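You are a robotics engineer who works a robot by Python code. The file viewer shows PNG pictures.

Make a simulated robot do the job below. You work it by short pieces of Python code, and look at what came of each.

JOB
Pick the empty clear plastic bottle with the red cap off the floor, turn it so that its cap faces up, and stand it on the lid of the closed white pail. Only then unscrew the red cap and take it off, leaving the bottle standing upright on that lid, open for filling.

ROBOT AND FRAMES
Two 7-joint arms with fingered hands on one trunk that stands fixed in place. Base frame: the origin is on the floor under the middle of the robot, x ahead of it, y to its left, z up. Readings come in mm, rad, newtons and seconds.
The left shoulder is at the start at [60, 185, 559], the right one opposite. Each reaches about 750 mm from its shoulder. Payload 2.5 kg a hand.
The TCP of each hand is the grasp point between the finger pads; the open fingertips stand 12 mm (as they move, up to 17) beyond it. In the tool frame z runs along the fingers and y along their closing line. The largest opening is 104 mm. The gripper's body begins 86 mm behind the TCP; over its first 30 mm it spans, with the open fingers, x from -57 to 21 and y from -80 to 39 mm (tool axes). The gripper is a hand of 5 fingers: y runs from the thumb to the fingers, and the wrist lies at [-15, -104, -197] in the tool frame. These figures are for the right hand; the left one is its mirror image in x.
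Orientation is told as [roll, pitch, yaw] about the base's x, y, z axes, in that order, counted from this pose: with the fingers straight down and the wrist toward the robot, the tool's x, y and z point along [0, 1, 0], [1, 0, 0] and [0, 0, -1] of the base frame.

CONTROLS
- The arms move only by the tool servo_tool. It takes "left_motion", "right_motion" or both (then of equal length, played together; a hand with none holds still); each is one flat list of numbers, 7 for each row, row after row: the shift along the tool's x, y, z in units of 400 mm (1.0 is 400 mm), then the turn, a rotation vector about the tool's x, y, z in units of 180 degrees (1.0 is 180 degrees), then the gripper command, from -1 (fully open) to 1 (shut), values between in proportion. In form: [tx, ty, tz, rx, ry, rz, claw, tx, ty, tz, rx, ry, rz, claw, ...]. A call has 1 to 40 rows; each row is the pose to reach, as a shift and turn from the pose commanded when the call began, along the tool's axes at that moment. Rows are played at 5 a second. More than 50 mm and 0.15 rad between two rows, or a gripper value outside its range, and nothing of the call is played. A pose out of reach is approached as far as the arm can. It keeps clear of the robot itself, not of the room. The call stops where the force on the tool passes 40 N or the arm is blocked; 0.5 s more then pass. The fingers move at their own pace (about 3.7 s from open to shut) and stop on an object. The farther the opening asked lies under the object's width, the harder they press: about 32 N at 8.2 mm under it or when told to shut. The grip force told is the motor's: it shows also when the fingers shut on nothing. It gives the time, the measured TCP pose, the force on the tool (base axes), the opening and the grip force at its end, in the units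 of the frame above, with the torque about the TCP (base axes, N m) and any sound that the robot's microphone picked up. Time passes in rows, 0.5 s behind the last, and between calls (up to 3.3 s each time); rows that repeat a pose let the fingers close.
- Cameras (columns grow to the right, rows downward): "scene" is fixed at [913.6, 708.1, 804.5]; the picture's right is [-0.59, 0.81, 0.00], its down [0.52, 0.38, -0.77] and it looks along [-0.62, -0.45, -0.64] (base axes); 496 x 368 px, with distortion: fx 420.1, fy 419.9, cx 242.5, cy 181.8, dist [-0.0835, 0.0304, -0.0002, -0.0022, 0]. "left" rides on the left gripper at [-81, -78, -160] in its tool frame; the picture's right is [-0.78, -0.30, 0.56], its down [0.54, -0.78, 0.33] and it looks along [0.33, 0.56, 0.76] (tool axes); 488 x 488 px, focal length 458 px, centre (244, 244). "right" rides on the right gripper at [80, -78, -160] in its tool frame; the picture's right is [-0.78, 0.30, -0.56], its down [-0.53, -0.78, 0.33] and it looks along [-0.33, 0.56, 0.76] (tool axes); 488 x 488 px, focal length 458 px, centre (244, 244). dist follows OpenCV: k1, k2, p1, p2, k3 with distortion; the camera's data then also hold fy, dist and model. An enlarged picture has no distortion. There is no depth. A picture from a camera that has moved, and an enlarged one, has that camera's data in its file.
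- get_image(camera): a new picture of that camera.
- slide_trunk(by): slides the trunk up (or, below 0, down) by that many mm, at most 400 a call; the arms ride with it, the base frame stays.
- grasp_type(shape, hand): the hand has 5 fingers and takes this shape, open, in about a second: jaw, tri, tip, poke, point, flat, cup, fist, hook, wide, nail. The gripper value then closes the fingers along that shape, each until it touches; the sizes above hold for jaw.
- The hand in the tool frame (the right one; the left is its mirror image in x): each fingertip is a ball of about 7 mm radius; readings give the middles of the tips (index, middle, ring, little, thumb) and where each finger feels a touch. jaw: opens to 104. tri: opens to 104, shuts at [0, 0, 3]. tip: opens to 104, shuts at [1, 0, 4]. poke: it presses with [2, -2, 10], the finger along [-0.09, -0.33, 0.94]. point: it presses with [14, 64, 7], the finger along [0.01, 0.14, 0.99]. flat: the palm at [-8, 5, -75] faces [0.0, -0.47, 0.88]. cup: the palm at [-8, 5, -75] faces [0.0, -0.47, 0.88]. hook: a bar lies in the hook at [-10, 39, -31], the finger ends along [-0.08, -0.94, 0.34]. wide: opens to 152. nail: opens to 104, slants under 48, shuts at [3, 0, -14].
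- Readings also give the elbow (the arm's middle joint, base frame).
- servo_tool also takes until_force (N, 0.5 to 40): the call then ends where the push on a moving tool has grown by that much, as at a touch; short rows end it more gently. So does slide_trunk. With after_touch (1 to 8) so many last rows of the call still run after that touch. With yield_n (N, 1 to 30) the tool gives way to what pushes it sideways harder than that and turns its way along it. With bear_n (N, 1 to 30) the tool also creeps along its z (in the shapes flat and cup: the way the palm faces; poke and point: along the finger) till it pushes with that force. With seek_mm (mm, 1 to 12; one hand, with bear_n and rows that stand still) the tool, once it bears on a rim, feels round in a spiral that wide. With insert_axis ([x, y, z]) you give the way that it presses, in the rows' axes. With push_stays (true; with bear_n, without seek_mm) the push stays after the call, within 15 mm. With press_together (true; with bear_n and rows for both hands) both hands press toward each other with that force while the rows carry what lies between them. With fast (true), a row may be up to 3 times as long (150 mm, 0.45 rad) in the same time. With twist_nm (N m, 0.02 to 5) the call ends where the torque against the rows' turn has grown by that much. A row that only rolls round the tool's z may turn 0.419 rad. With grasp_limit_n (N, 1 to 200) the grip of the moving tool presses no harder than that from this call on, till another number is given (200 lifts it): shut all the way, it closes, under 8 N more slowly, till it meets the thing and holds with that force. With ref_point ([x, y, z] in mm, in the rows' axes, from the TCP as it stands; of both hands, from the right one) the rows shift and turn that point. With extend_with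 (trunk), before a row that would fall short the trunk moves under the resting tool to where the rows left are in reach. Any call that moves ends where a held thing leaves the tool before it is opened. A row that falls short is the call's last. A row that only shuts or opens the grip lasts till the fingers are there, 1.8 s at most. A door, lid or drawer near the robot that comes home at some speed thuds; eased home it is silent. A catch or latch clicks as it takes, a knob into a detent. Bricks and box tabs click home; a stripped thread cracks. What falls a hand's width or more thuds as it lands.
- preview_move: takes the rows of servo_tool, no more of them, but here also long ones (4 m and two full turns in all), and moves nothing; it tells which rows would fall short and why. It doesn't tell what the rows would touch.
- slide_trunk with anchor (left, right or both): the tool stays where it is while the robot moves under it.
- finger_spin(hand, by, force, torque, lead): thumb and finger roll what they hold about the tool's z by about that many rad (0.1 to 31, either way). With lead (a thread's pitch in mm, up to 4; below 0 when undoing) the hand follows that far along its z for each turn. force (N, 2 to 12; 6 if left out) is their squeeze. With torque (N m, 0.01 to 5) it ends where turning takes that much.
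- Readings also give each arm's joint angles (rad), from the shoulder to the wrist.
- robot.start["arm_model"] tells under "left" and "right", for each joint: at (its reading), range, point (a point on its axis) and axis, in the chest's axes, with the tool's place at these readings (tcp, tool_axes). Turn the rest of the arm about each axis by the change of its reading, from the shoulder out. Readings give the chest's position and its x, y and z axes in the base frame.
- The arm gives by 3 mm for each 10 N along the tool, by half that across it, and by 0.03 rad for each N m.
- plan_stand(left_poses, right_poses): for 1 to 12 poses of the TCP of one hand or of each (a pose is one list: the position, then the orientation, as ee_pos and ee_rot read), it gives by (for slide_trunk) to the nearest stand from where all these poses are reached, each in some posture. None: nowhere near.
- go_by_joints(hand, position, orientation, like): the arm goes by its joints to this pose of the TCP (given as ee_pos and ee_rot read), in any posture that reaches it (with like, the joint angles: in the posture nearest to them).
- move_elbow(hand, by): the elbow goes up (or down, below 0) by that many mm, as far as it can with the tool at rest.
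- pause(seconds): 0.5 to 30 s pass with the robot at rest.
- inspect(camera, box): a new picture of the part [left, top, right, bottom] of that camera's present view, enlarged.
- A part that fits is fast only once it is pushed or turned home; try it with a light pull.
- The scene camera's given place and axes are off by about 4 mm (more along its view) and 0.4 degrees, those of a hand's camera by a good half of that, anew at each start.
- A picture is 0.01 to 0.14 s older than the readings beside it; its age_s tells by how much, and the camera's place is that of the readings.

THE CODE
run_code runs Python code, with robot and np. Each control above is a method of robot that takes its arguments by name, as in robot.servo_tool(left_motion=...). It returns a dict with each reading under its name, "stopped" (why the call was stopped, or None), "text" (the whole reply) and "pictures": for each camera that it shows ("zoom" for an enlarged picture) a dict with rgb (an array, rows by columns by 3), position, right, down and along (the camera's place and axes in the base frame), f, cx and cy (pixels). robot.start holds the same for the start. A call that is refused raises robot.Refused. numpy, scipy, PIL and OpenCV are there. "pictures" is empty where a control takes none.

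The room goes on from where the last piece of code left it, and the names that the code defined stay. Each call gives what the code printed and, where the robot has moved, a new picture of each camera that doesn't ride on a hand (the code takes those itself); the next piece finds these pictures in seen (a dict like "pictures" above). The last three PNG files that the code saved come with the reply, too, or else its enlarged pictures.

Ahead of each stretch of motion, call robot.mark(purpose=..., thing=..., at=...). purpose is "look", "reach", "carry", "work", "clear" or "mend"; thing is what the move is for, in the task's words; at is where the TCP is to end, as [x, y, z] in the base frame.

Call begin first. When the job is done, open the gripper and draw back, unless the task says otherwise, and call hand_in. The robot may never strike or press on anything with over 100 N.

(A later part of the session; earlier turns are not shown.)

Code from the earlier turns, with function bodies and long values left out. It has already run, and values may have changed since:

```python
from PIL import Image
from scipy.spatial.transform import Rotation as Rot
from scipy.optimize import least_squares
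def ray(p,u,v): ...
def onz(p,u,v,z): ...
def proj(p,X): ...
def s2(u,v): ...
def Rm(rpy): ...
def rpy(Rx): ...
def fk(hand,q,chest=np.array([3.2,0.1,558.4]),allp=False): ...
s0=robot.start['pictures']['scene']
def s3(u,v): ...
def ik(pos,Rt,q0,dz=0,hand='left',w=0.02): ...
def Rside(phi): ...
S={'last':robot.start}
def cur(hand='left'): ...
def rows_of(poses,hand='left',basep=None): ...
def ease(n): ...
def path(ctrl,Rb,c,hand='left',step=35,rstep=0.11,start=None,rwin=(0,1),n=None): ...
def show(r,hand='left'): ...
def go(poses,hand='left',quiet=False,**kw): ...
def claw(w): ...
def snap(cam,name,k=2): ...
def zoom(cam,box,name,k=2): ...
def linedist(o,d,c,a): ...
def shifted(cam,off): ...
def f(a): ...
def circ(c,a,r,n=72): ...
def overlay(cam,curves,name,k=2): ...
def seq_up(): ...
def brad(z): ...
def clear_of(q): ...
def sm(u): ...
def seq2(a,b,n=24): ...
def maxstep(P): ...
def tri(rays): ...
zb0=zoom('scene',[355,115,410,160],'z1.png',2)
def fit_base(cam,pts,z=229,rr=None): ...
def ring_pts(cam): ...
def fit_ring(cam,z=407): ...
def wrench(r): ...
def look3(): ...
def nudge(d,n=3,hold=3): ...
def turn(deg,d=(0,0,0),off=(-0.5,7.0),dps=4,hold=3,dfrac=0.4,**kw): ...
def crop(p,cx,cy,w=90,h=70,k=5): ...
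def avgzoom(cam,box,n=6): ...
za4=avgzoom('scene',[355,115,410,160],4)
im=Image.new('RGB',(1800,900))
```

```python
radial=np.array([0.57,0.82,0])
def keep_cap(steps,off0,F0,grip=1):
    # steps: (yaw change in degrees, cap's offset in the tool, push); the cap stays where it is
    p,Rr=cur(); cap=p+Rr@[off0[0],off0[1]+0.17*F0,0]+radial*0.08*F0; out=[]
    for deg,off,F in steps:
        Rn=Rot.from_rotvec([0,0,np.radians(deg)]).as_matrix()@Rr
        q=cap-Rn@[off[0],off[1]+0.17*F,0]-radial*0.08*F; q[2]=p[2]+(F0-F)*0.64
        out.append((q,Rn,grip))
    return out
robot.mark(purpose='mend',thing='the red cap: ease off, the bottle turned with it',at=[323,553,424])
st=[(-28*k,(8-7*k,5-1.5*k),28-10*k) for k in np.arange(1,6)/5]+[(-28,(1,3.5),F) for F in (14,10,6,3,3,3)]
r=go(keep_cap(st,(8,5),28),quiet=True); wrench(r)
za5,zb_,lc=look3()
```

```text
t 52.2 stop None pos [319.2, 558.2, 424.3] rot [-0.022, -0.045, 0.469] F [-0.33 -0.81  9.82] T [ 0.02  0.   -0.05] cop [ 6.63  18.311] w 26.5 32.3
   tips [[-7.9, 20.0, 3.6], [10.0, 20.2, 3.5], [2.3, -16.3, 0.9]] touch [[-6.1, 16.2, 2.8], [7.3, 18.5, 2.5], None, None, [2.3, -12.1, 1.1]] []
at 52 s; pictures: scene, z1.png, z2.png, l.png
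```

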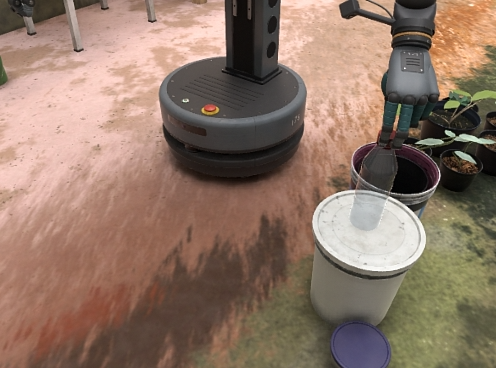

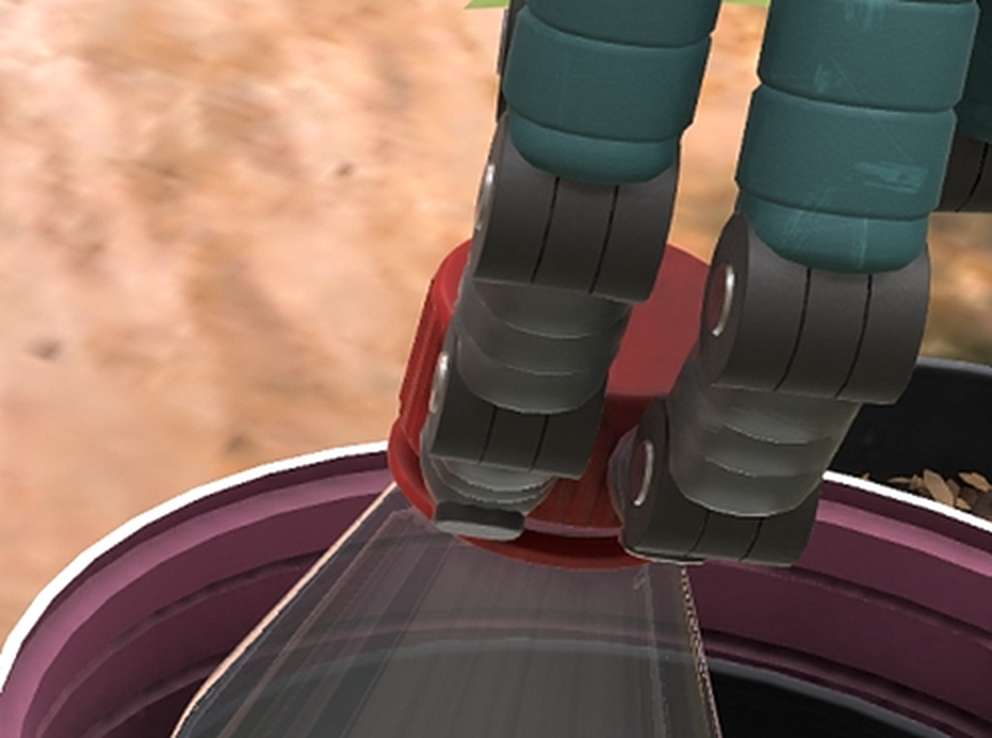

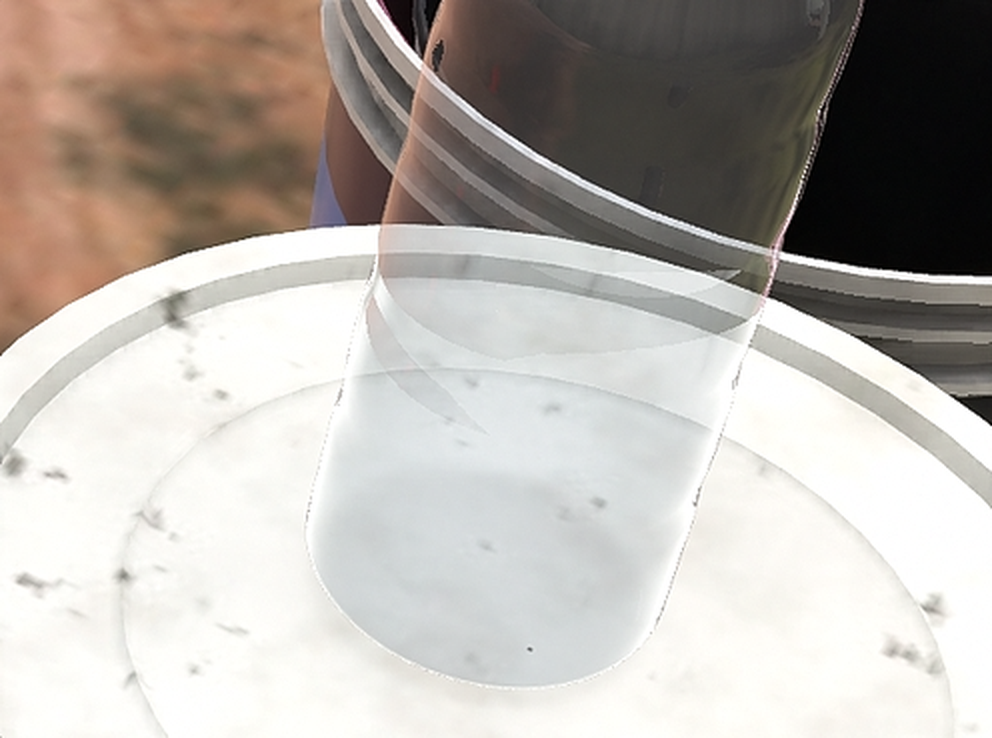

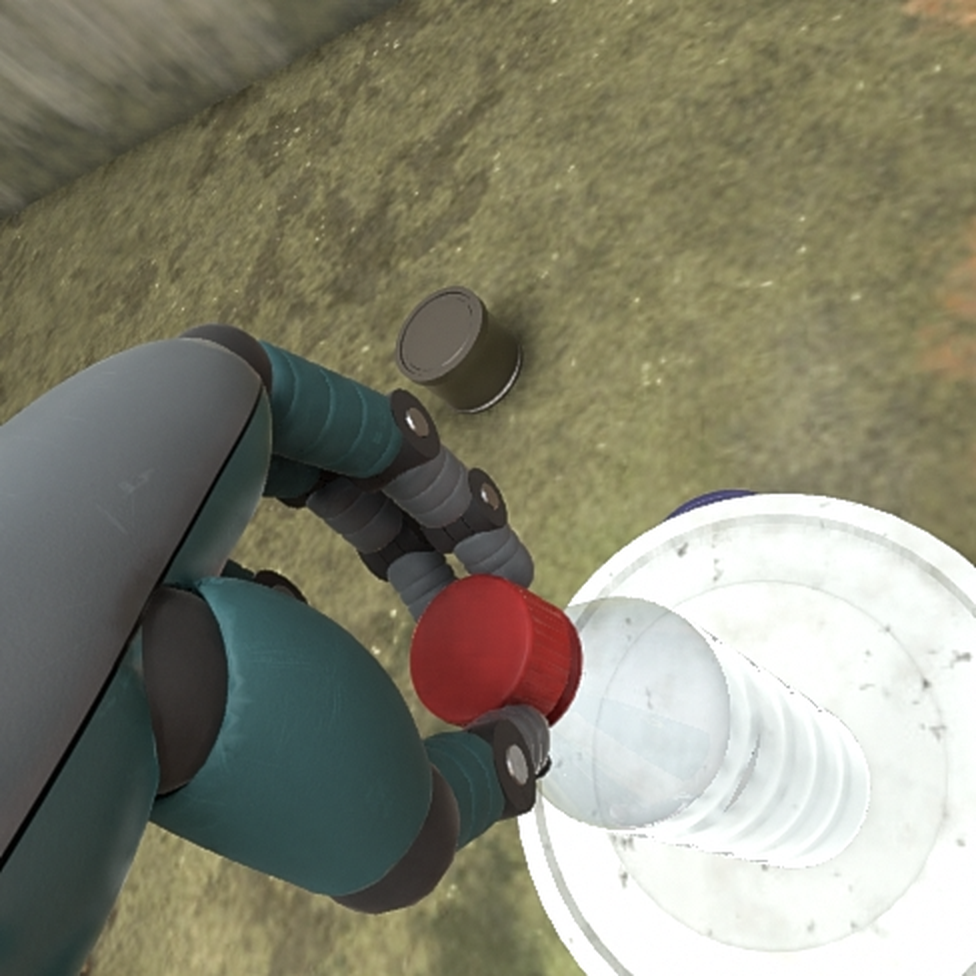

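```python
def RsideR(phi):
    z=np.array([np.cos(phi),np.sin(phi),0]); x=np.array([0,0,1.]); return np.c_[x,np.cross(z,x),z]
qr=np.array(S['last']['right_joint angles']); ql=np.array(S['last']['left_joint angles']); print(qr,ql,cur('right')[0])
for M in ([430,120,520],[450,150,540],[420,80,500],[460,180,560]):
    M=np.array(M,float); print('cap at',M,'scene px',proj(s0,M)[0].round())
    for ph in (45,60,75,90):
        q,e,m=ik(M-[0,0,92],RsideR(np.radians(ph)),np.array([0.6,0.2,-0.8,1.2,0.3,-0.4,2.0]),171,'right'); print('  R',ph,q,round(e,1),round(m,2))
    for ph in (-105,-85,-65,-45,-25):
        q,e,m=ik(M,Rside(np.radians(ph)),np.array([0.2,0.6,-0.4,1.6,0.3,-0.6,2.0]),171); print('  L',ph,q,round(e,1),round(m,2))
    q,e,m=ik(M,Rm([0,0,0]),ql,171); print('  Ltop',q,round(e,1),round(m,2))
```

```text
[ 1.47   0.087 -1.162  1.408  0.778 -1.696  1.108] [-0.817  1.012  0.845  1.646  1.112 -0.859  0.169] [526.2  47.2 600.9]
cap at [430. 120. 520.] scene px [136.  40.]
  R 45 [-0.087 -0.098 -0.856  1.548 -1.57  -0.705  3.002] 21.0 0.0
  R 60 [-0.12  -0.061 -0.664  1.514  1.073  0.29   0.39 ] 0.1 0.34
  R 75 [ 0.133  0.218 -0.891  1.515  1.208  0.231  0.619] 0.0 0.62
  R 90 [ 0.478  0.391 -1.238  1.408  0.842  0.309  1.35 ] 0.0 0.79
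  L -105 [ 0.188  0.44   0.068  1.452  1.961 -1.301  0.116] 0.0 0.71
  L -85 [ 0.593  1.211 -1.28   1.807  0.761  0.542  1.836] 0.0 0.71
  L -65 [-0.279  0.786 -0.267  2.068  1.141  0.076  1.06 ] 0.0 0.45
  L -45 [-0.448  0.133 -0.071  2.203  0.099 -0.177  1.565] 0.0 0.31
  L -25 [-0.405  0.115 -0.394  2.181 -1.349 -0.633  2.807] 0.0 0.19
  Ltop [ 1.54   0.878 -1.593  2.222  0.895 -1.414  1.405] 0.0 0.29
cap at [450. 150. 540.] scene px [137.  36.]
  R 45 [ 0.003 -0.193 -0.873  1.441 -1.569 -0.733  3.002] 15.6 0.0
  R 60 [-0.041 -0.139 -0.692  1.512 -1.567 -0.289  3.002] 8.1 0.0
  R 75 [ 0.224  0.135 -0.923  1.469  1.548  0.231  0.291] 0.0 0.54
  R 90 [ 0.541  0.297 -1.226  1.361  0.948  0.242  1.259] 0.0 0.7
  L -105 [ 0.297  0.492  0.081  1.34   1.99  -1.369  0.134] 0.0 0.64
  L -85 [-0.019  0.459  0.176  1.735  1.882 -0.938  0.261] 0.0 0.78
  L -65 [-0.183  0.986 -0.323  2.033  1.294  0.162  1.1  ] 0.0 0.48
  L -45 [-0.364  0.22   0.009  2.211  0.26  -0.267  1.531] 0.0 0.3
  L -25 [-0.382 -0.012 -0.189  2.23  -1.005 -0.455  2.441] 0.0 0.28
  Ltop [ 1.553  0.963 -1.524  2.151  0.978 -1.37   1.242] 0.0 0.36
cap at [420.  80. 500.] scene px [127.  44.]
  R 45 [-0.185 -0.018 -0.763  1.646 -1.57  -0.609  3.002] 27.4 0.0
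  R 60 [-0.153  0.065 -0.652  1.543  0.923  0.318  0.63 ] 0.0 0.47
  R 75 [ 0.117  0.349 -0.924  1.523  0.994  0.31   0.914] 0.0 0.75
  R 90 [ 0.455  0.493 -1.271  1.402  0.732  0.415  1.488] 0.0 0.89
  L -105 [ 0.131  0.376  0.004  1.508  1.917 -1.214  0.082] 0.0 0.78
  L -85 [ 0.48   1.098 -1.208  1.834  0.846  0.467  1.643] 0.0 0.68
  L -65 [-0.296  0.585 -0.301  2.055  0.994  0.013  1.012] 0.0 0.46
  L -45 [-0.486  0.004 -0.161  2.14  -0.058 -0.091  1.56 ] 0.0 0.37
  L -25 [-0.279  0.239 -0.68   2.07  -1.462 -0.932  2.973] 0.0 0.03
  Ltop [ 1.537  0.719 -1.676  2.212  0.829 -1.457  1.566] 0.0 0.3
cap at [460. 180. 560.] scene px [144.  30.]
  R 45 [ 0.077 -0.282 -0.902  1.344 -1.568 -0.778  3.002] 11.8 0.0
  R 60 [ 0.04  -0.206 -0.747  1.431 -1.561 -0.358  3.002] 3.3 0.0
  R 75 [ 0.106 -0.125 -0.647  1.434  0.23  -0.028  1.306] 0.0 0.28
  R 90 [ 0.565  0.203 -1.185  1.333  1.099  0.169  1.082] 0.0 0.6
  L -105 [ 0.377  0.552  0.091  1.252  2.025 -1.431  0.149] 0.0 0.58
  L -85 [ 0.049  0.492  0.246  1.679  1.888 -1.028  0.308] 0.0 0.83
  L -65 [ 0.09   1.299 -0.677  2.007  1.451  0.405  1.199] 0.0 0.51
  L -45 [-0.318  0.289  0.106  2.223  0.452 -0.339  1.455] 0.0 0.29
  L -25 [-0.328  0.029 -0.084  2.281 -0.686 -0.483  2.201] 0.0 0.23
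  Ltop [-0.785  2.292  0.709  2.103  1.223 -0.881  1.337] 0.0 0.27
at 52 s; pictures: none, as the robot has not moved
```

```python
M=np.array([440,125,525.]); PHR=np.radians(85); RR=RsideR(PHR)
p,Rr=cur(); pr,Rr2=cur('right')
n=28
Rl=Rot.from_rotvec([0,0,-0.469]).as_matrix()@Rr
PL=path([p+[0,0,90],[400,450,530],[445,300,528],M+RR@[0,0,55]+[-3,0,3]],Rl,1,n=n,rwin=(0.1,1))
er=rpy(RR); e0=rpy(Rr2); print(er)
tr=M-[0,0,95]-RR@[0,0,15]
def rseq(a0,a1,b0,b1):
    out=[]
    for i in range(1,n+1):
        t=i/n; k1=sm((t-a0)/(a1-a0)); k2=sm((t-b0)/(b1-b0))
        out.append((pr+(tr-pr)*sm(t/0.85),Rm([e0[0]+(er[0]-e0[0])*k1,0,e0[2]+(er[2]-e0[2])*k2]),-1))
    return out
PR=rseq(0,0.8,0,0.8)
extR=[(M-[0,0,95],RsideR(np.radians(a)),-1) for a in (85,75,65,55)]
extL=[(M,Rl,1)]*4
print(robot.preview_move(left_motion=rows_of(PL+extL),right_motion=rows_of(PR+extR,'right'))['text'])
print([x[0].round().tolist() for x in PL[:8]])
```

```text
[ 1.571  0.    -0.087]
every row is in reach
left fingertips at the last pose, as now bent (base frame): [[458.0, 117.0, 515.0], [459.0, 135.0, 515.0], [432.0, 153.0, 582.0], [430.0, 164.0, 588.0], [422.0, 128.0, 516.0]]
right fingertips at the last pose, as now bent (base frame): [[489.0, 94.0, 437.0], [490.0, 94.0, 420.0], [488.0, 91.0, 403.0], [475.0, 77.0, 387.0], [392.0, 160.0, 431.0]]
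[[320.0, 558.0, 433.0], [321.0, 556.0, 443.0], [323.0, 553.0, 454.0], [327.0, 547.0, 466.0], [332.0, 539.0, 476.0], [339.0, 528.0, 486.0], [346.0, 516.0, 494.0], [354.0, 502.0, 500.0]]
at 52 s; pictures: scene
```

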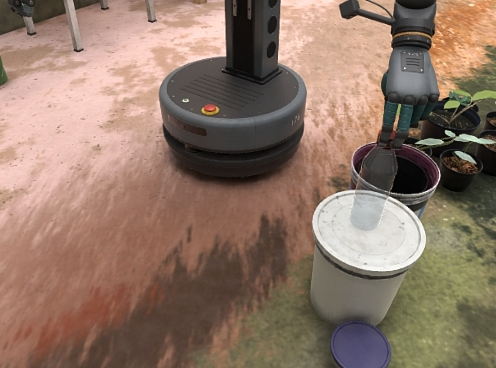

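```python
robot.mark(purpose='carry',thing='the bottle, to the right hand, which holds it while the tight cap is loosened',at=M.tolist())
def go2(PL,PR,**kw):
    r=robot.servo_tool(left_motion=rows_of(PL),right_motion=rows_of(PR,'right'),**kw); S['last']=r; return r
r=go2(PL,PR); print(r['text'])
rc=snap('right','r.png'); lc=snap('left','l.png'); zs=zoom('scene',[60,0,240,180],'z1.png',3)
```

```text
t: 59.0
left_ee_pos: [440.4, 180.3, 521.0]
left_ee_rot: [-0.026, -0.035, 0.002]
left_wrist_force: [1.5, -0.2, 0.4]
left_wrist_torque: [0.02, 0.02, 0.03]
left_grip_width: 26.2
left_grasp_force: 32.1
left_shape: tri
left_fingertips: [[-7.9, 20.0, 3.6], [10.0, 20.2, 3.5], [25.7, -4.4, -65.1], [36.9, -4.6, -71.2], [1.9, -16.3, 1.4]]
left_touch: [[-5.3, 16.9, 2.8], [6.5, 18.1, 3.4], -, -, [1.9, -12.4, 1.2]]
left_joint angles: [-0.902, 2.206, 0.712, 2.231, 0.935, -0.909, 1.531]
left_elbow: [203.3, 394.7, 823.2]
right_ee_pos: [439.4, 110.0, 429.9]
right_ee_rot: [1.573, -0.003, -0.085]
right_wrist_force: [0.2, -0.2, 0.2]
right_wrist_torque: [-0.03, -0.01, -0.04]
right_grip_width: 103.7
right_grasp_force: 0.0
right_shape: jaw
right_fingertips: [[5.7, 58.1, 2.4], [-10.6, 58.8, 4.0], [-27.3, 58.9, 0.5], [-42.7, 57.3, -19.5], [-0.3, -58.5, 2.3]]
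right_joint angles: [0.288, 0.325, -0.955, 1.45, 0.426, 0.202, 1.569]
right_elbow: [147.3, -258.0, 482.9]
left joints allow a turn about the tool's z of: [0.524, -1.047]
right joints allow a turn about the tool's z of: [2.793, -1.047]
trunk travel left (down, up): [-285.0, 565.0]
chest position: [1.5, 1.1, 730.6]
chest axes: [[1.0, 0.0, -0.0031], [0.0, 1.0, -0.001], [0.0031, 0.001, 1.0]]
at 59 s; pictures: scene, r.png, l.png, z1.png
```

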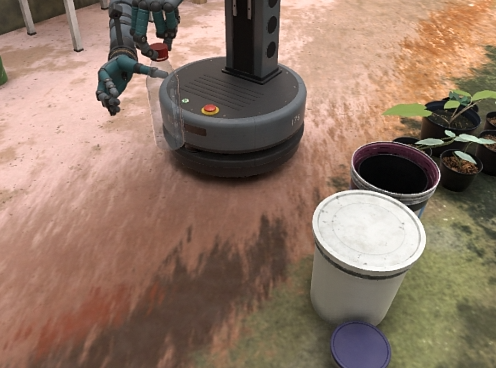

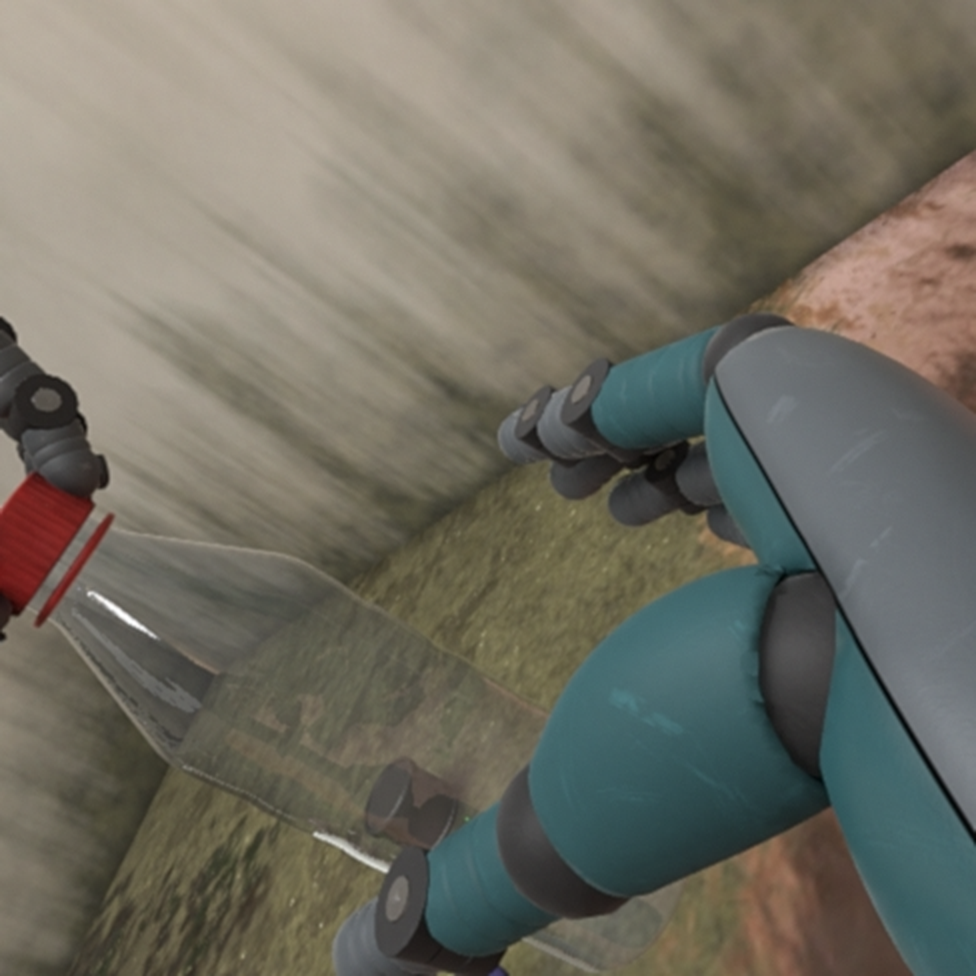

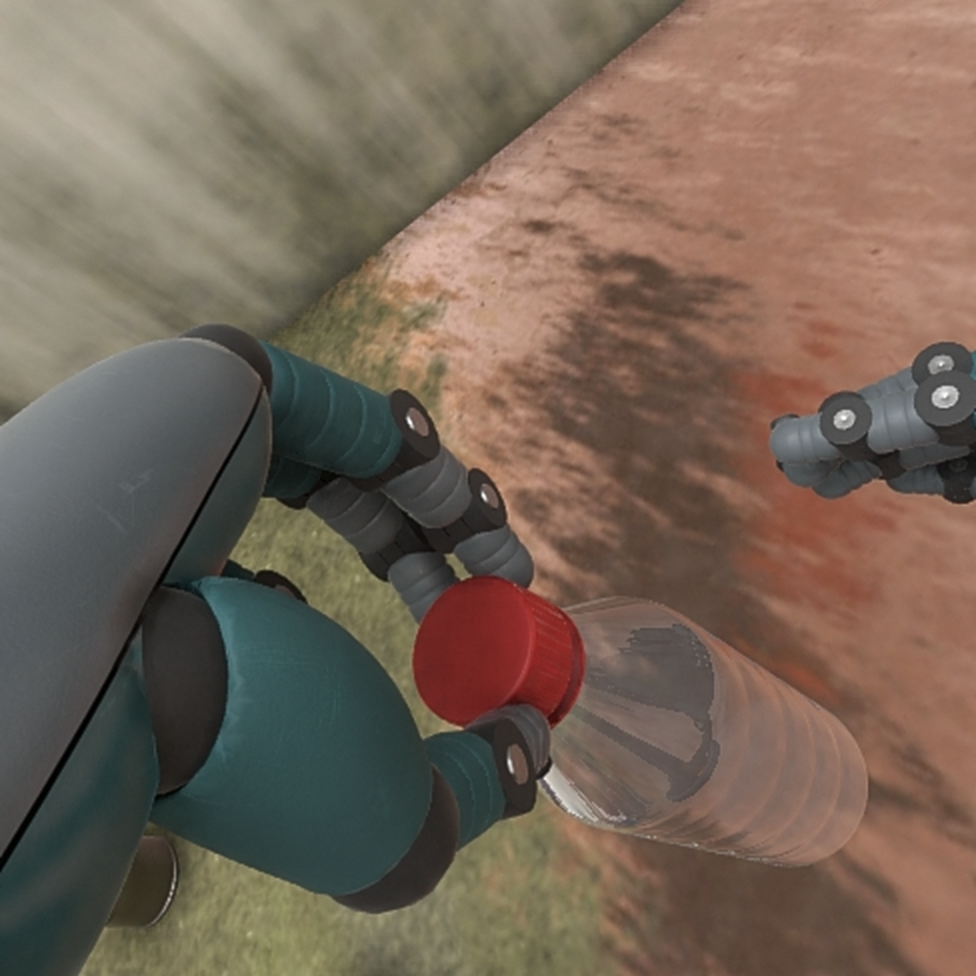

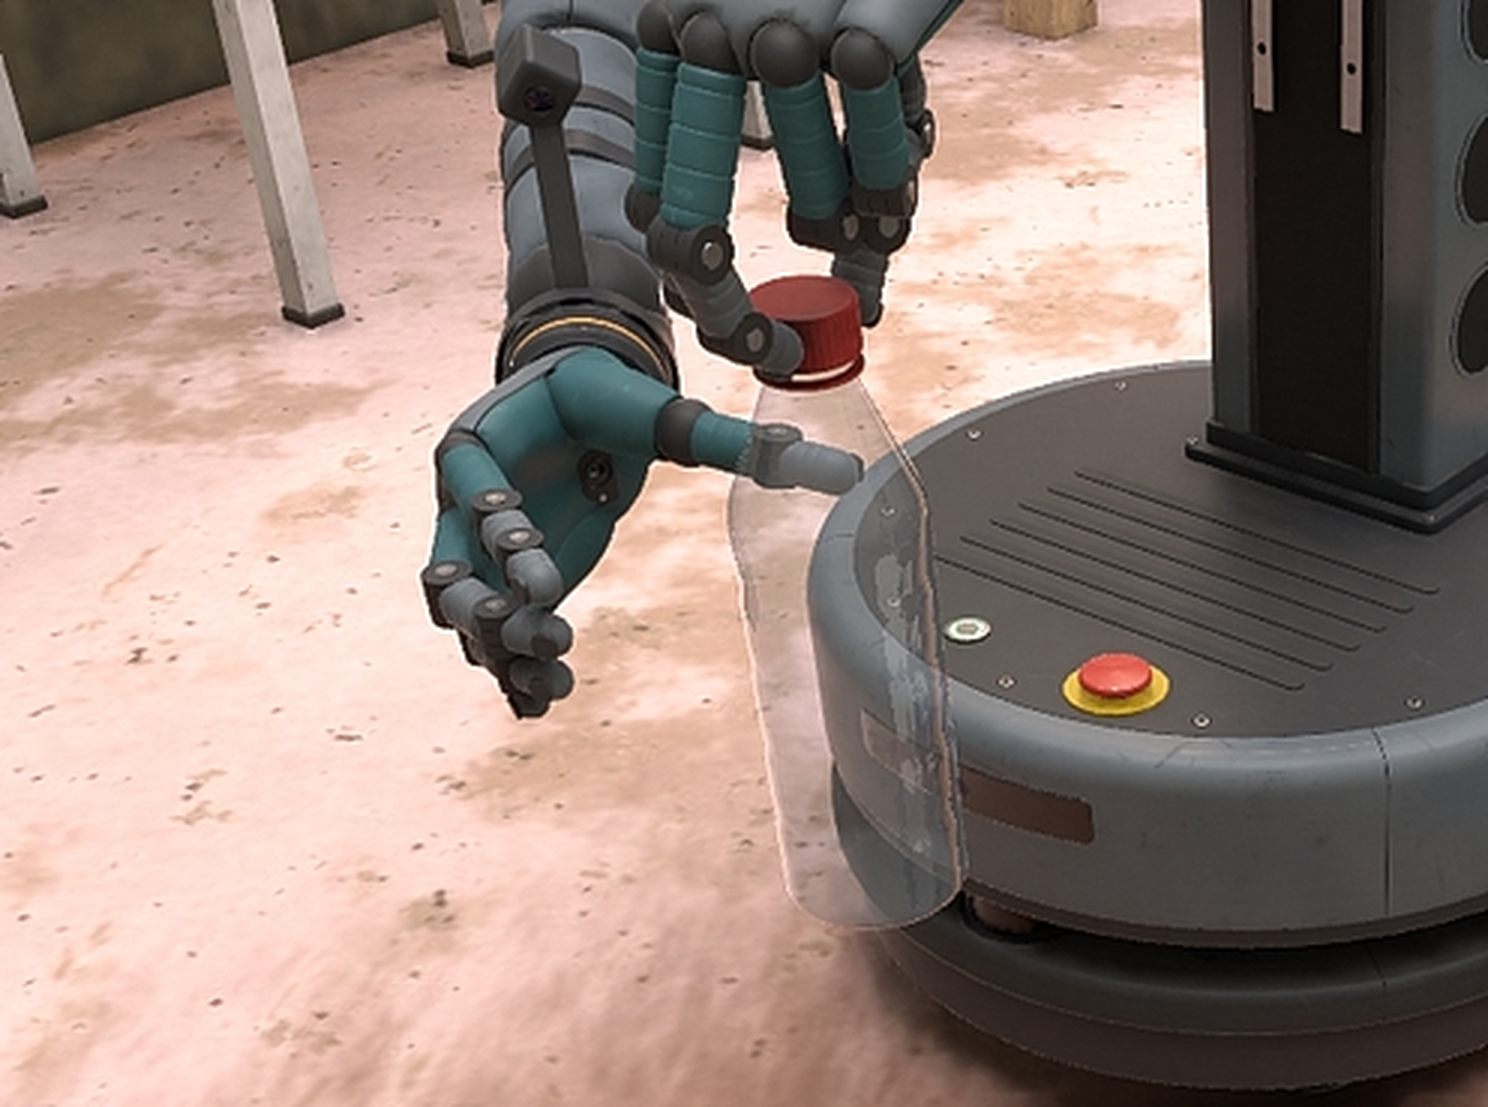

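```python
p,Rr=cur(); pr,Rr2=cur('right')
capc=p+Rr@[1.0,3.6,2.0]; print('cap by touch',capc)
tipsR=np.array(S['last']['right_fingertips'])@Rr2.T+pr
for i,q in ((0,(523,437)),(1,(578,474)),(2,(635,500))):
    o,d=ray(rc,*s2(*q)); e=tipsR[i]-o; e=e-d*(e@d); print('R',i,Rr2.T@e)
offs=[]
for i,q in ((0,(539,582)),(4,(838,472))):
    o,d=ray(zs,*s3(*q)); e=tipsR[i]-o; e=e-d*(e@d); offs.append(e); print('S',i,e)
offS3=np.mean(offs,0); zsc=shifted(zs,offS3)
obs=[(rc,s2(*q),29.5) for q in [(310,563),(455,655),(540,710),(185,769),(250,802),(380,868)]]+[(rc,s2(*q),16.1) for q in [(38,476),(90,503),(18,613)]]+\
    [(zsc,s3(*q),29.5) for q in [(729,530),(783,875),(929,500),(962,850)]]+[(zsc,s3(*q),16.1) for q in [(860,310),(862,340)]]+\
    [(lc,s2(*q),29.5) for q in [(700,627),(830,712),(640,834),(770,862)]]
def f(a):
    return [linedist(*ray(cam,*q),np.array([a[0],a[1],430.]),np.array([a[2],a[3],1]))-rr for cam,q,rr in obs]
r=least_squares(f,[440,180,0,0]); print(r.x,np.degrees(r.x[2:]),r.fun); fb=r.x
print('cap by fit',fb[:2]+fb[2:]*89)
```

```text
cap by touch [444.067 181.255 519.102]
R 0 [-0.276  0.153 -0.258]
R 1 [ 1.631 -0.179  1.089]
R 2 [ 1.071 -0.942  1.567]
S 0 [ 5.777 -3.166 -1.486]
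S 4 [ 6.402 -4.708 -1.847]
[443.244 180.49    0.008   0.01 ] [0.437 0.552] [ 0.965  0.13  -0.675 -0.26  -0.14   0.12  -1.583 -0.922 -0.979  0.984  1.596 -0.222 -1.371 -0.618 -1.047 -1.38  -0.487  1.591  1.681]
cap by fit [443.923 181.348]
at 59 s; pictures: none, as the robot has not moved
```

```python
p,Rr=cur(); pr,Rr2=cur('right')
dl=np.array([0,-45,0.]); body=np.array([443.2,180.5,428])+dl
tr=body-RR@[0,-4,0.5]
robot.mark(purpose='reach',thing='the body of the bottle, to hold it against the turning cap',at=tr.tolist())
r=go2(path([p+dl],Rr,1,n=6),path([tr],RR,claw(84),hand='right',n=6)); print(r['stopped'],r['left_ee_pos'],r['right_ee_pos'],r['right_wrist_force'],r.get('right_touch'))
r=robot.servo_tool(right_motion=[0,0,0,0,0,0,1],grasp_limit_n=15); S['last']=r; print(r['text'])
rc=snap('right','r.png'); lc=snap('left','l.png'); zs=zoom('scene',[60,0,220,150],'z1.png',3)
```

```text
None [439.7, 136.0, 520.5] [445.7, 135.7, 429.0] [0.9, 1.1, -0.3] None
t: 62.5
left_ee_pos: [441.2, 134.4, 519.5]
left_ee_rot: [-0.025, -0.036, 0.002]
left_wrist_force: [0.4, 0.1, -0.8]
left_mean force: [0.17, -0.12, -0.12]
left_wrist_torque: [-0.02, -0.04, 0.03]
left_grip_width: 25.3
left_grasp_force: 31.8
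left_shape: tri
left_fingertips: [[-9.2, 19.8, 2.8], [10.0, 20.2, 3.5], [25.7, -4.4, -65.1], [36.9, -4.6, -71.2], [2.3, -16.0, 1.5]]
left_touch: [[-7.2, 15.8, 3.4], [8.6, 18.3, 3.7], -, -, [1.6, -12.0, 0.8]]
left_joint angles: [-0.967, 2.379, 0.798, 2.224, 0.935, -0.972, 1.698]
left_elbow: [238.2, 363.3, 832.4]
right_ee_pos: [445.6, 135.0, 429.2]
right_ee_rot: [1.565, 0.002, -0.085]
right_wrist_force: [-1.2, 0.0, 0.4]
right_mean force: [-0.21, 0.12, -0.04]
right_wrist_torque: [0.04, -0.09, 0.0]
right_grip_width: 50.3
right_grasp_force: 14.9
right_shape: jaw
right_fingertips: [[5.5, 31.4, 4.1], [-10.6, 32.8, 4.1], [-27.6, 31.9, 0.1], [-42.3, 31.3, -13.3], [-0.4, -35.3, 3.0]]
right_touch: [[6.1, 27.5, 3.8], [-10.6, 26.4, 3.7], [-27.3, 27.1, 1.4], [-42.0, 24.7, -12.4], [-0.3, -29.8, 1.9]]
right_joint angles: [0.312, 0.237, -0.955, 1.379, 0.419, 0.182, 1.546]
right_elbow: [153.9, -231.2, 480.7]
right joints allow a turn about the tool's z of: [2.618, -0.873]
trunk travel left (down, up): [-285.0, 565.0]
chest position: [1.7, 1.0, 730.6]
chest axes: [[1.0, 0.0, -0.0032], [0.0, 1.0, -0.0009], [0.0032, 0.0009, 1.0]]
at 63 s; pictures: scene, r.png, l.png, z1.png
```

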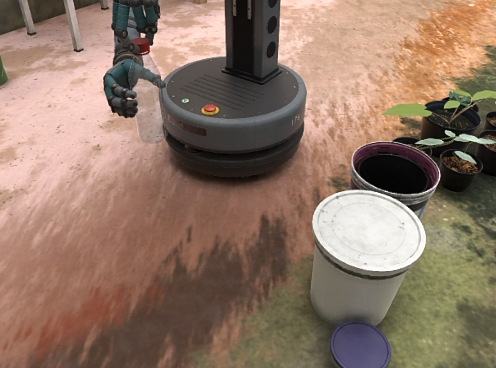

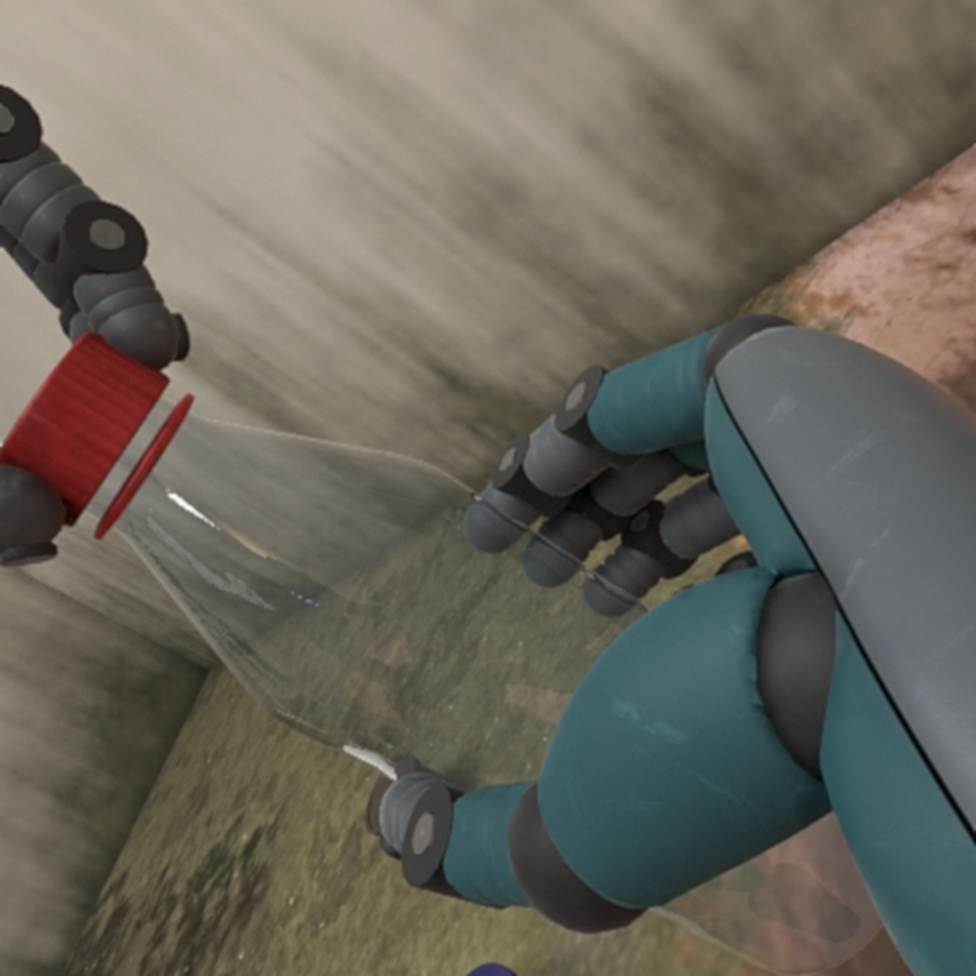

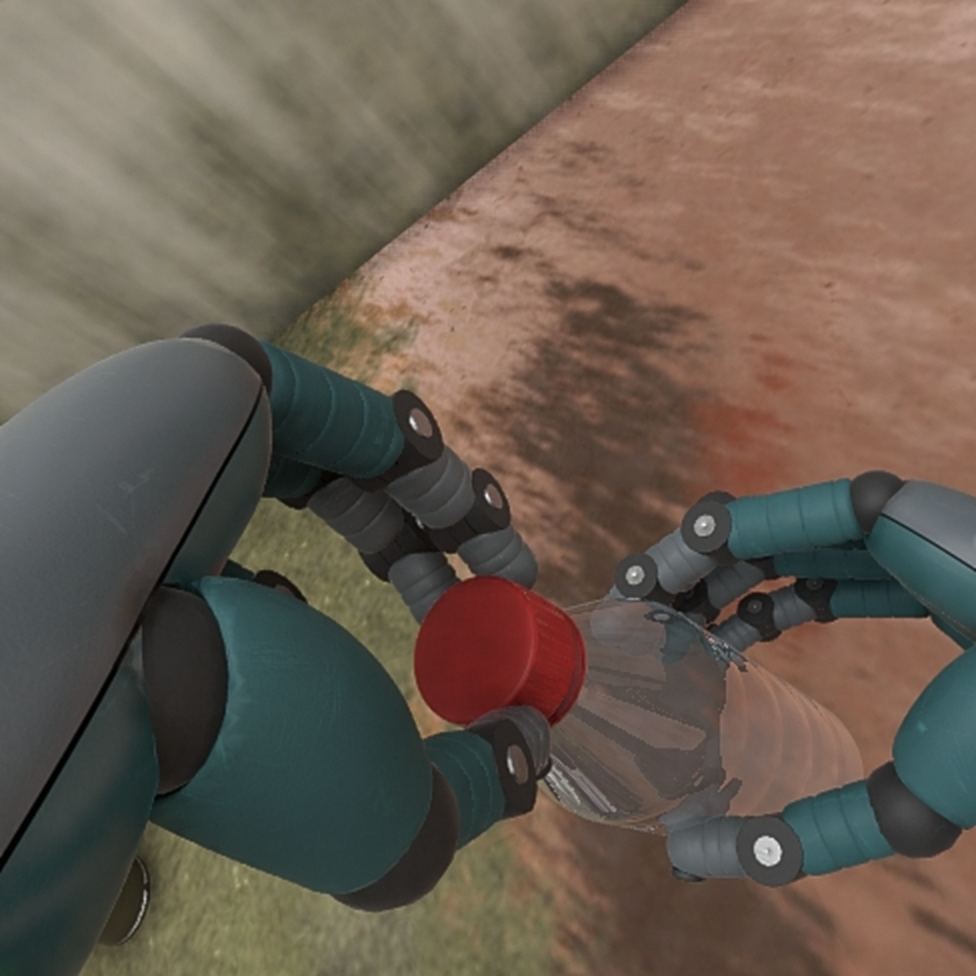

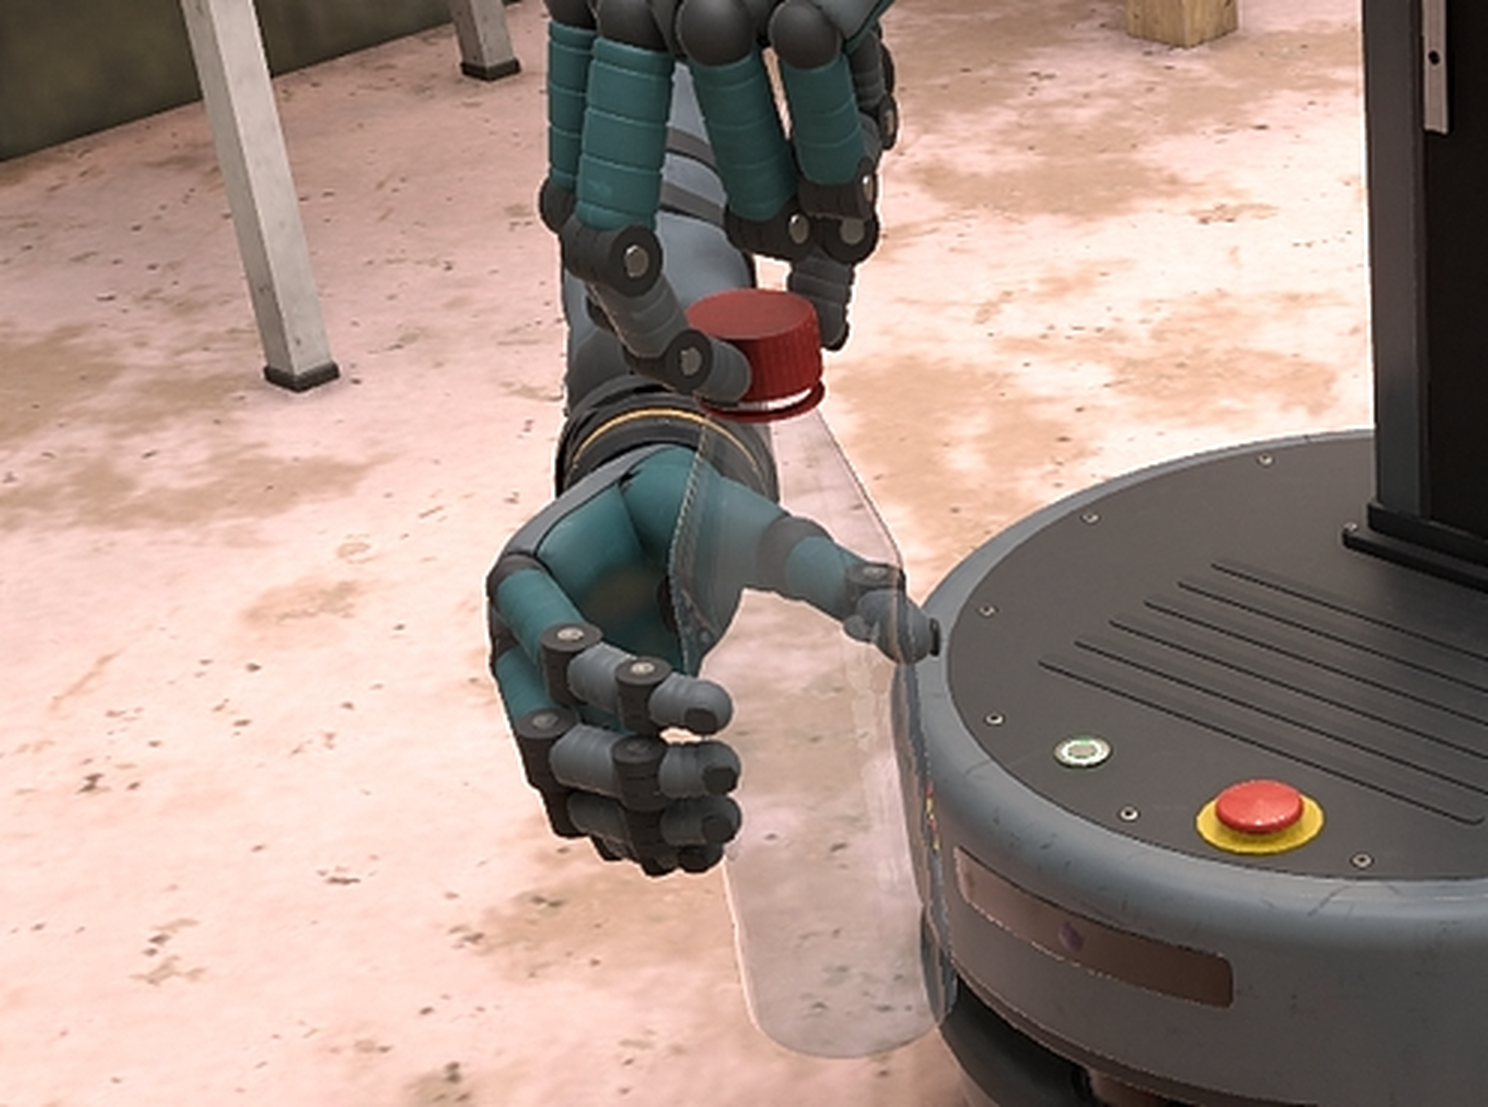

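```python
gap0=avgzoom('right',[0,150,140,290],3)
p,Rr=cur(); K=p+Rr@[0.8,3.6,0.5]; print('cap middle',K)
PH0=np.radians(-90); RL0=Rside(PH0)
P0=[(p,Rr,claw(56))]
P1=path([p+[0,5,30],K+[0,45,25],K-RL0@[0,0,42]],RL0,claw(70),n=14)
ext=[(K,Rside(np.radians(a)),1) for a in (-90,-80,-70,-60,-50,-40,-30)]
print(robot.preview_move(left_motion=rows_of(P0+P1+ext))['text'])
Image.fromarray(gap0['rgb']).resize((976,976),Image.LANCZOS).save('r.png')
```

```text
cap middle [444.815 135.194 519.11 ]
left hand would fall short: row 14, 15, 16, 17, 18, 19, 20, 21, 22 (row 14: joint 1 at its end (1 is at the shoulder); short by 5.0 mm and 0.122 rad; another posture of the arm reaches the last pose; with extend_with the robot looks for a place from which the rows are in reach)
left fingertips at the last pose, as now bent (base frame): [[456.0, 151.0, 529.0], [456.0, 152.0, 510.0], [385.0, 165.0, 494.0], [379.0, 167.0, 483.0], [436.0, 121.0, 518.0]]
at 63 s; pictures: scene, r.png
```

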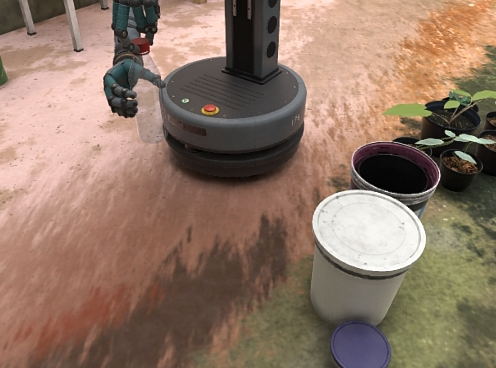

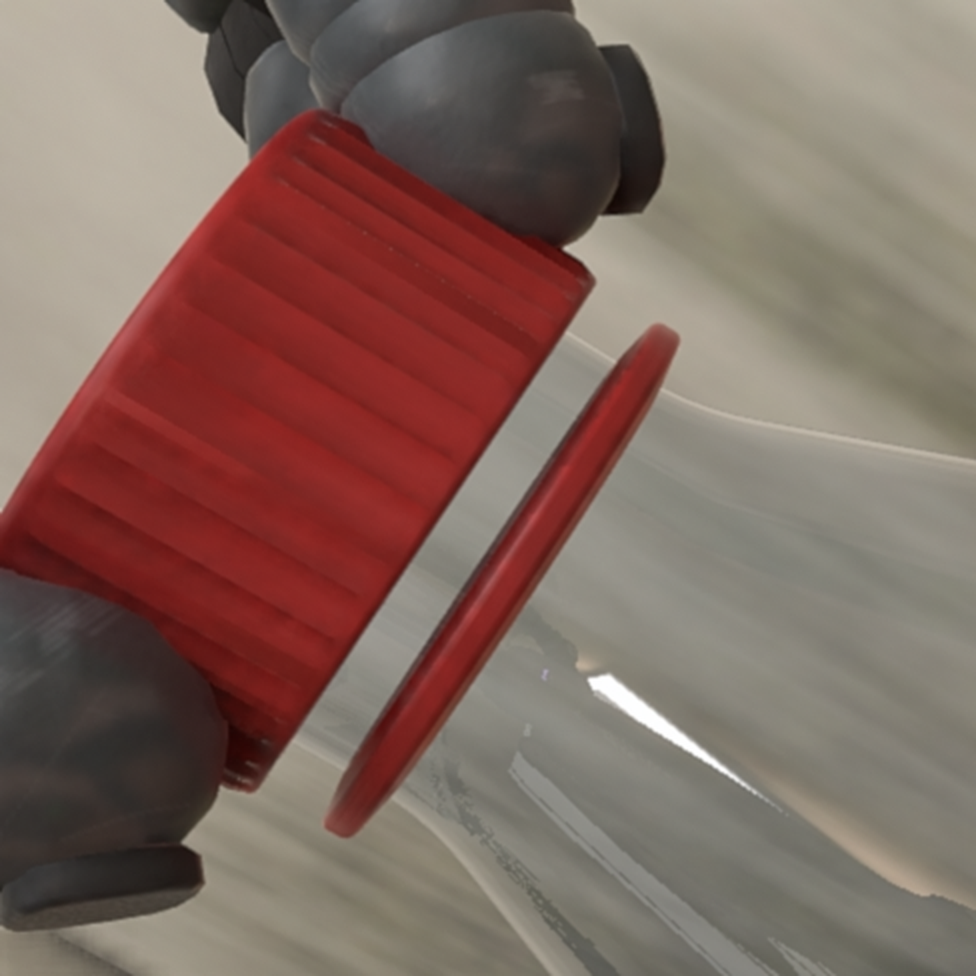

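```python
pr,Rr2=cur('right'); Kt=Rr2.T@(K-pr); print(Kt)
for dK in ([0,0,60],[0,0,110],[-20,20,110]):
    K2=K+dK; RR1=RsideR(np.radians(103))
    PL=path([p+[0,25,50],K2+[0,70,45],K2-RL0@[0,0,45]],RL0,claw(70),n=15)
    PR=[(pr,Rr2,1)]*3+path([K2-RR1@Kt],RR1,1,hand='right',n=12)
    eL=[(K2,Rside(np.radians(a)),1) for a in (-90,-90,-90,-90,-90,-80,-70,-60)]
    eR=[(K2-RsideR(np.radians(a))@Kt,RsideR(np.radians(a)),1) for a in (103,90,75,65,55,55,55,55)]
    print(dK,[l for l in robot.preview_move(left_motion=rows_of(PL+eL),right_motion=rows_of(PR+eR,'right'))['text'].split('\n') if 'fingertips' not in l])
```

```text
[89.908 -0.979 -0.394]
[0, 0, 60] ['every row is in reach']
[0, 0, 110] ['left hand would fall short: row 12, 13, 14, 15, 16, 17, 18, 19, 20, 21, 22, 23 (row 12: joint 1, 5 at its end (1 is at the shoulder); short by 10.0 mm and 0.122 rad; another posture of the arm reaches the last pose; with extend_with the robot looks for a place from which the rows are in reach)']
[-20, 20, 110] ['left hand would fall short: row 12 (row 12: joint 1, 5 at its end (1 is at the shoulder); short by 9.0 mm and 0.105 rad; another posture of the arm reaches the last pose; with extend_with the robot looks for a place from which the rows are in reach)']
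at 63 s; pictures: scene
```

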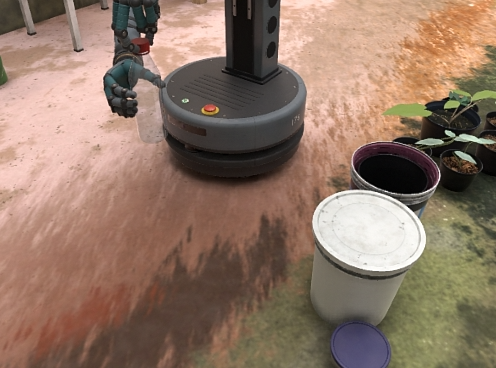

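```python
K2=K+[0,0,58]; PH0=np.radians(-84); RL0=Rside(PH0); RR1=RsideR(np.radians(103))
p,Rr=cur()
PL=path([p+[0,22,50],K2+[0,62,45],K2-RL0@[0,0,45]],RL0,claw(80),n=15)
PR=[(pr,Rr2,1)]*3+path([K2-RR1@Kt],RR1,1,hand='right',n=12)
hp2=np.array([[-9,38,3],[9,38,4],[0,-38,2],[25,15,-30],[40,10,-40],[8,5,-75]])
print([round(float(np.linalg.norm(hp2@b.T+a-(c_+d@Kt),axis=1).min())) for (a,b,_),(c_,d,_) in zip(PL,PR)],maxstep(PL))
t_=robot.preview_move(left_motion=rows_of(PL),right_motion=rows_of(PR,'right'))['text']; print(t_.split('\n')[0])
if t_.startswith('every row'):
    robot.mark(purpose='reach',thing='the red cap, for a side pinch',at=K2.tolist())
    r=robot.servo_tool(left_motion=[0,0,0,0,0,0,claw(54)]); S['last']=r; print(r['left_grip_width'],r['right_grip_width'],r['right_grasp_force'])
    r=go2(PL,PR); print(r['stopped'])
    r=robot.grasp_type(shape='tip',hand='left'); S['last']=r; print(r['text'])
    rc=snap('right','r.png'); lc=snap('left','l.png'); zs=zoom('scene',[60,0,220,130],'z1.png',2)
```

```text
[36, 36, 38, 41, 43, 46, 49, 52, 56, 59, 62, 64, 60, 58, 57] 0.12880071737724968
every row is in reach
54.4 49.7 14.8
None
t: 69.0
left_ee_pos: [438.7, 180.7, 577.4]
left_ee_rot: [-1.569, -0.006, 0.1]
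left_wrist_force: [-0.8, 0.2, 0.0]
left_wrist_torque: [0.01, 0.04, 0.0]
left_grip_width: 96.0
left_grasp_force: 0.0
left_shape: tip
left_fingertips: [[-0.6, 57.2, 3.5], [9.4, -3.6, -42.3], [24.9, -6.6, -56.0], [35.6, -8.7, -61.9], [-0.3, -59.0, 1.7]]
left_joint angles: [-1.073, 2.007, 0.199, 1.826, 1.225, 0.962, 1.766]
left_elbow: [169.3, 427.4, 769.3]
right_ee_pos: [444.5, 134.7, 486.4]
right_ee_rot: [1.574, 0.0, 0.224]
right_wrist_force: [0.1, -0.4, -0.4]
right_wrist_torque: [0.0, -0.02, 0.0]
right_grip_width: 49.6
right_grasp_force: 15.2
right_shape: jaw
right_fingertips: [[4.8, 31.6, 3.3], [-11.0, 32.6, 3.8], [-26.6, 31.9, 1.0], [-42.2, 30.5, -12.8], [0.0, -34.1, 3.1]]
right_touch: [[4.5, 26.1, 3.3], [-10.9, 26.3, 2.4], [-27.0, 26.6, 1.0], [-42.2, 25.3, -11.8], [0.4, -28.8, 2.1]]
right_joint angles: [0.81, 0.426, -1.431, 1.396, 0.496, 0.321, 1.967]
right_elbow: [246.6, -277.9, 557.3]
trunk travel left (down, up): [-285.0, 565.0]
chest position: [1.8, 1.4, 730.5]
chest axes: [[1.0, 0.0, -0.0034], [0.0, 1.0, -0.0015], [0.0034, 0.0015, 1.0]]
at 69 s; pictures: scene, r.png, l.png, z1.png
```

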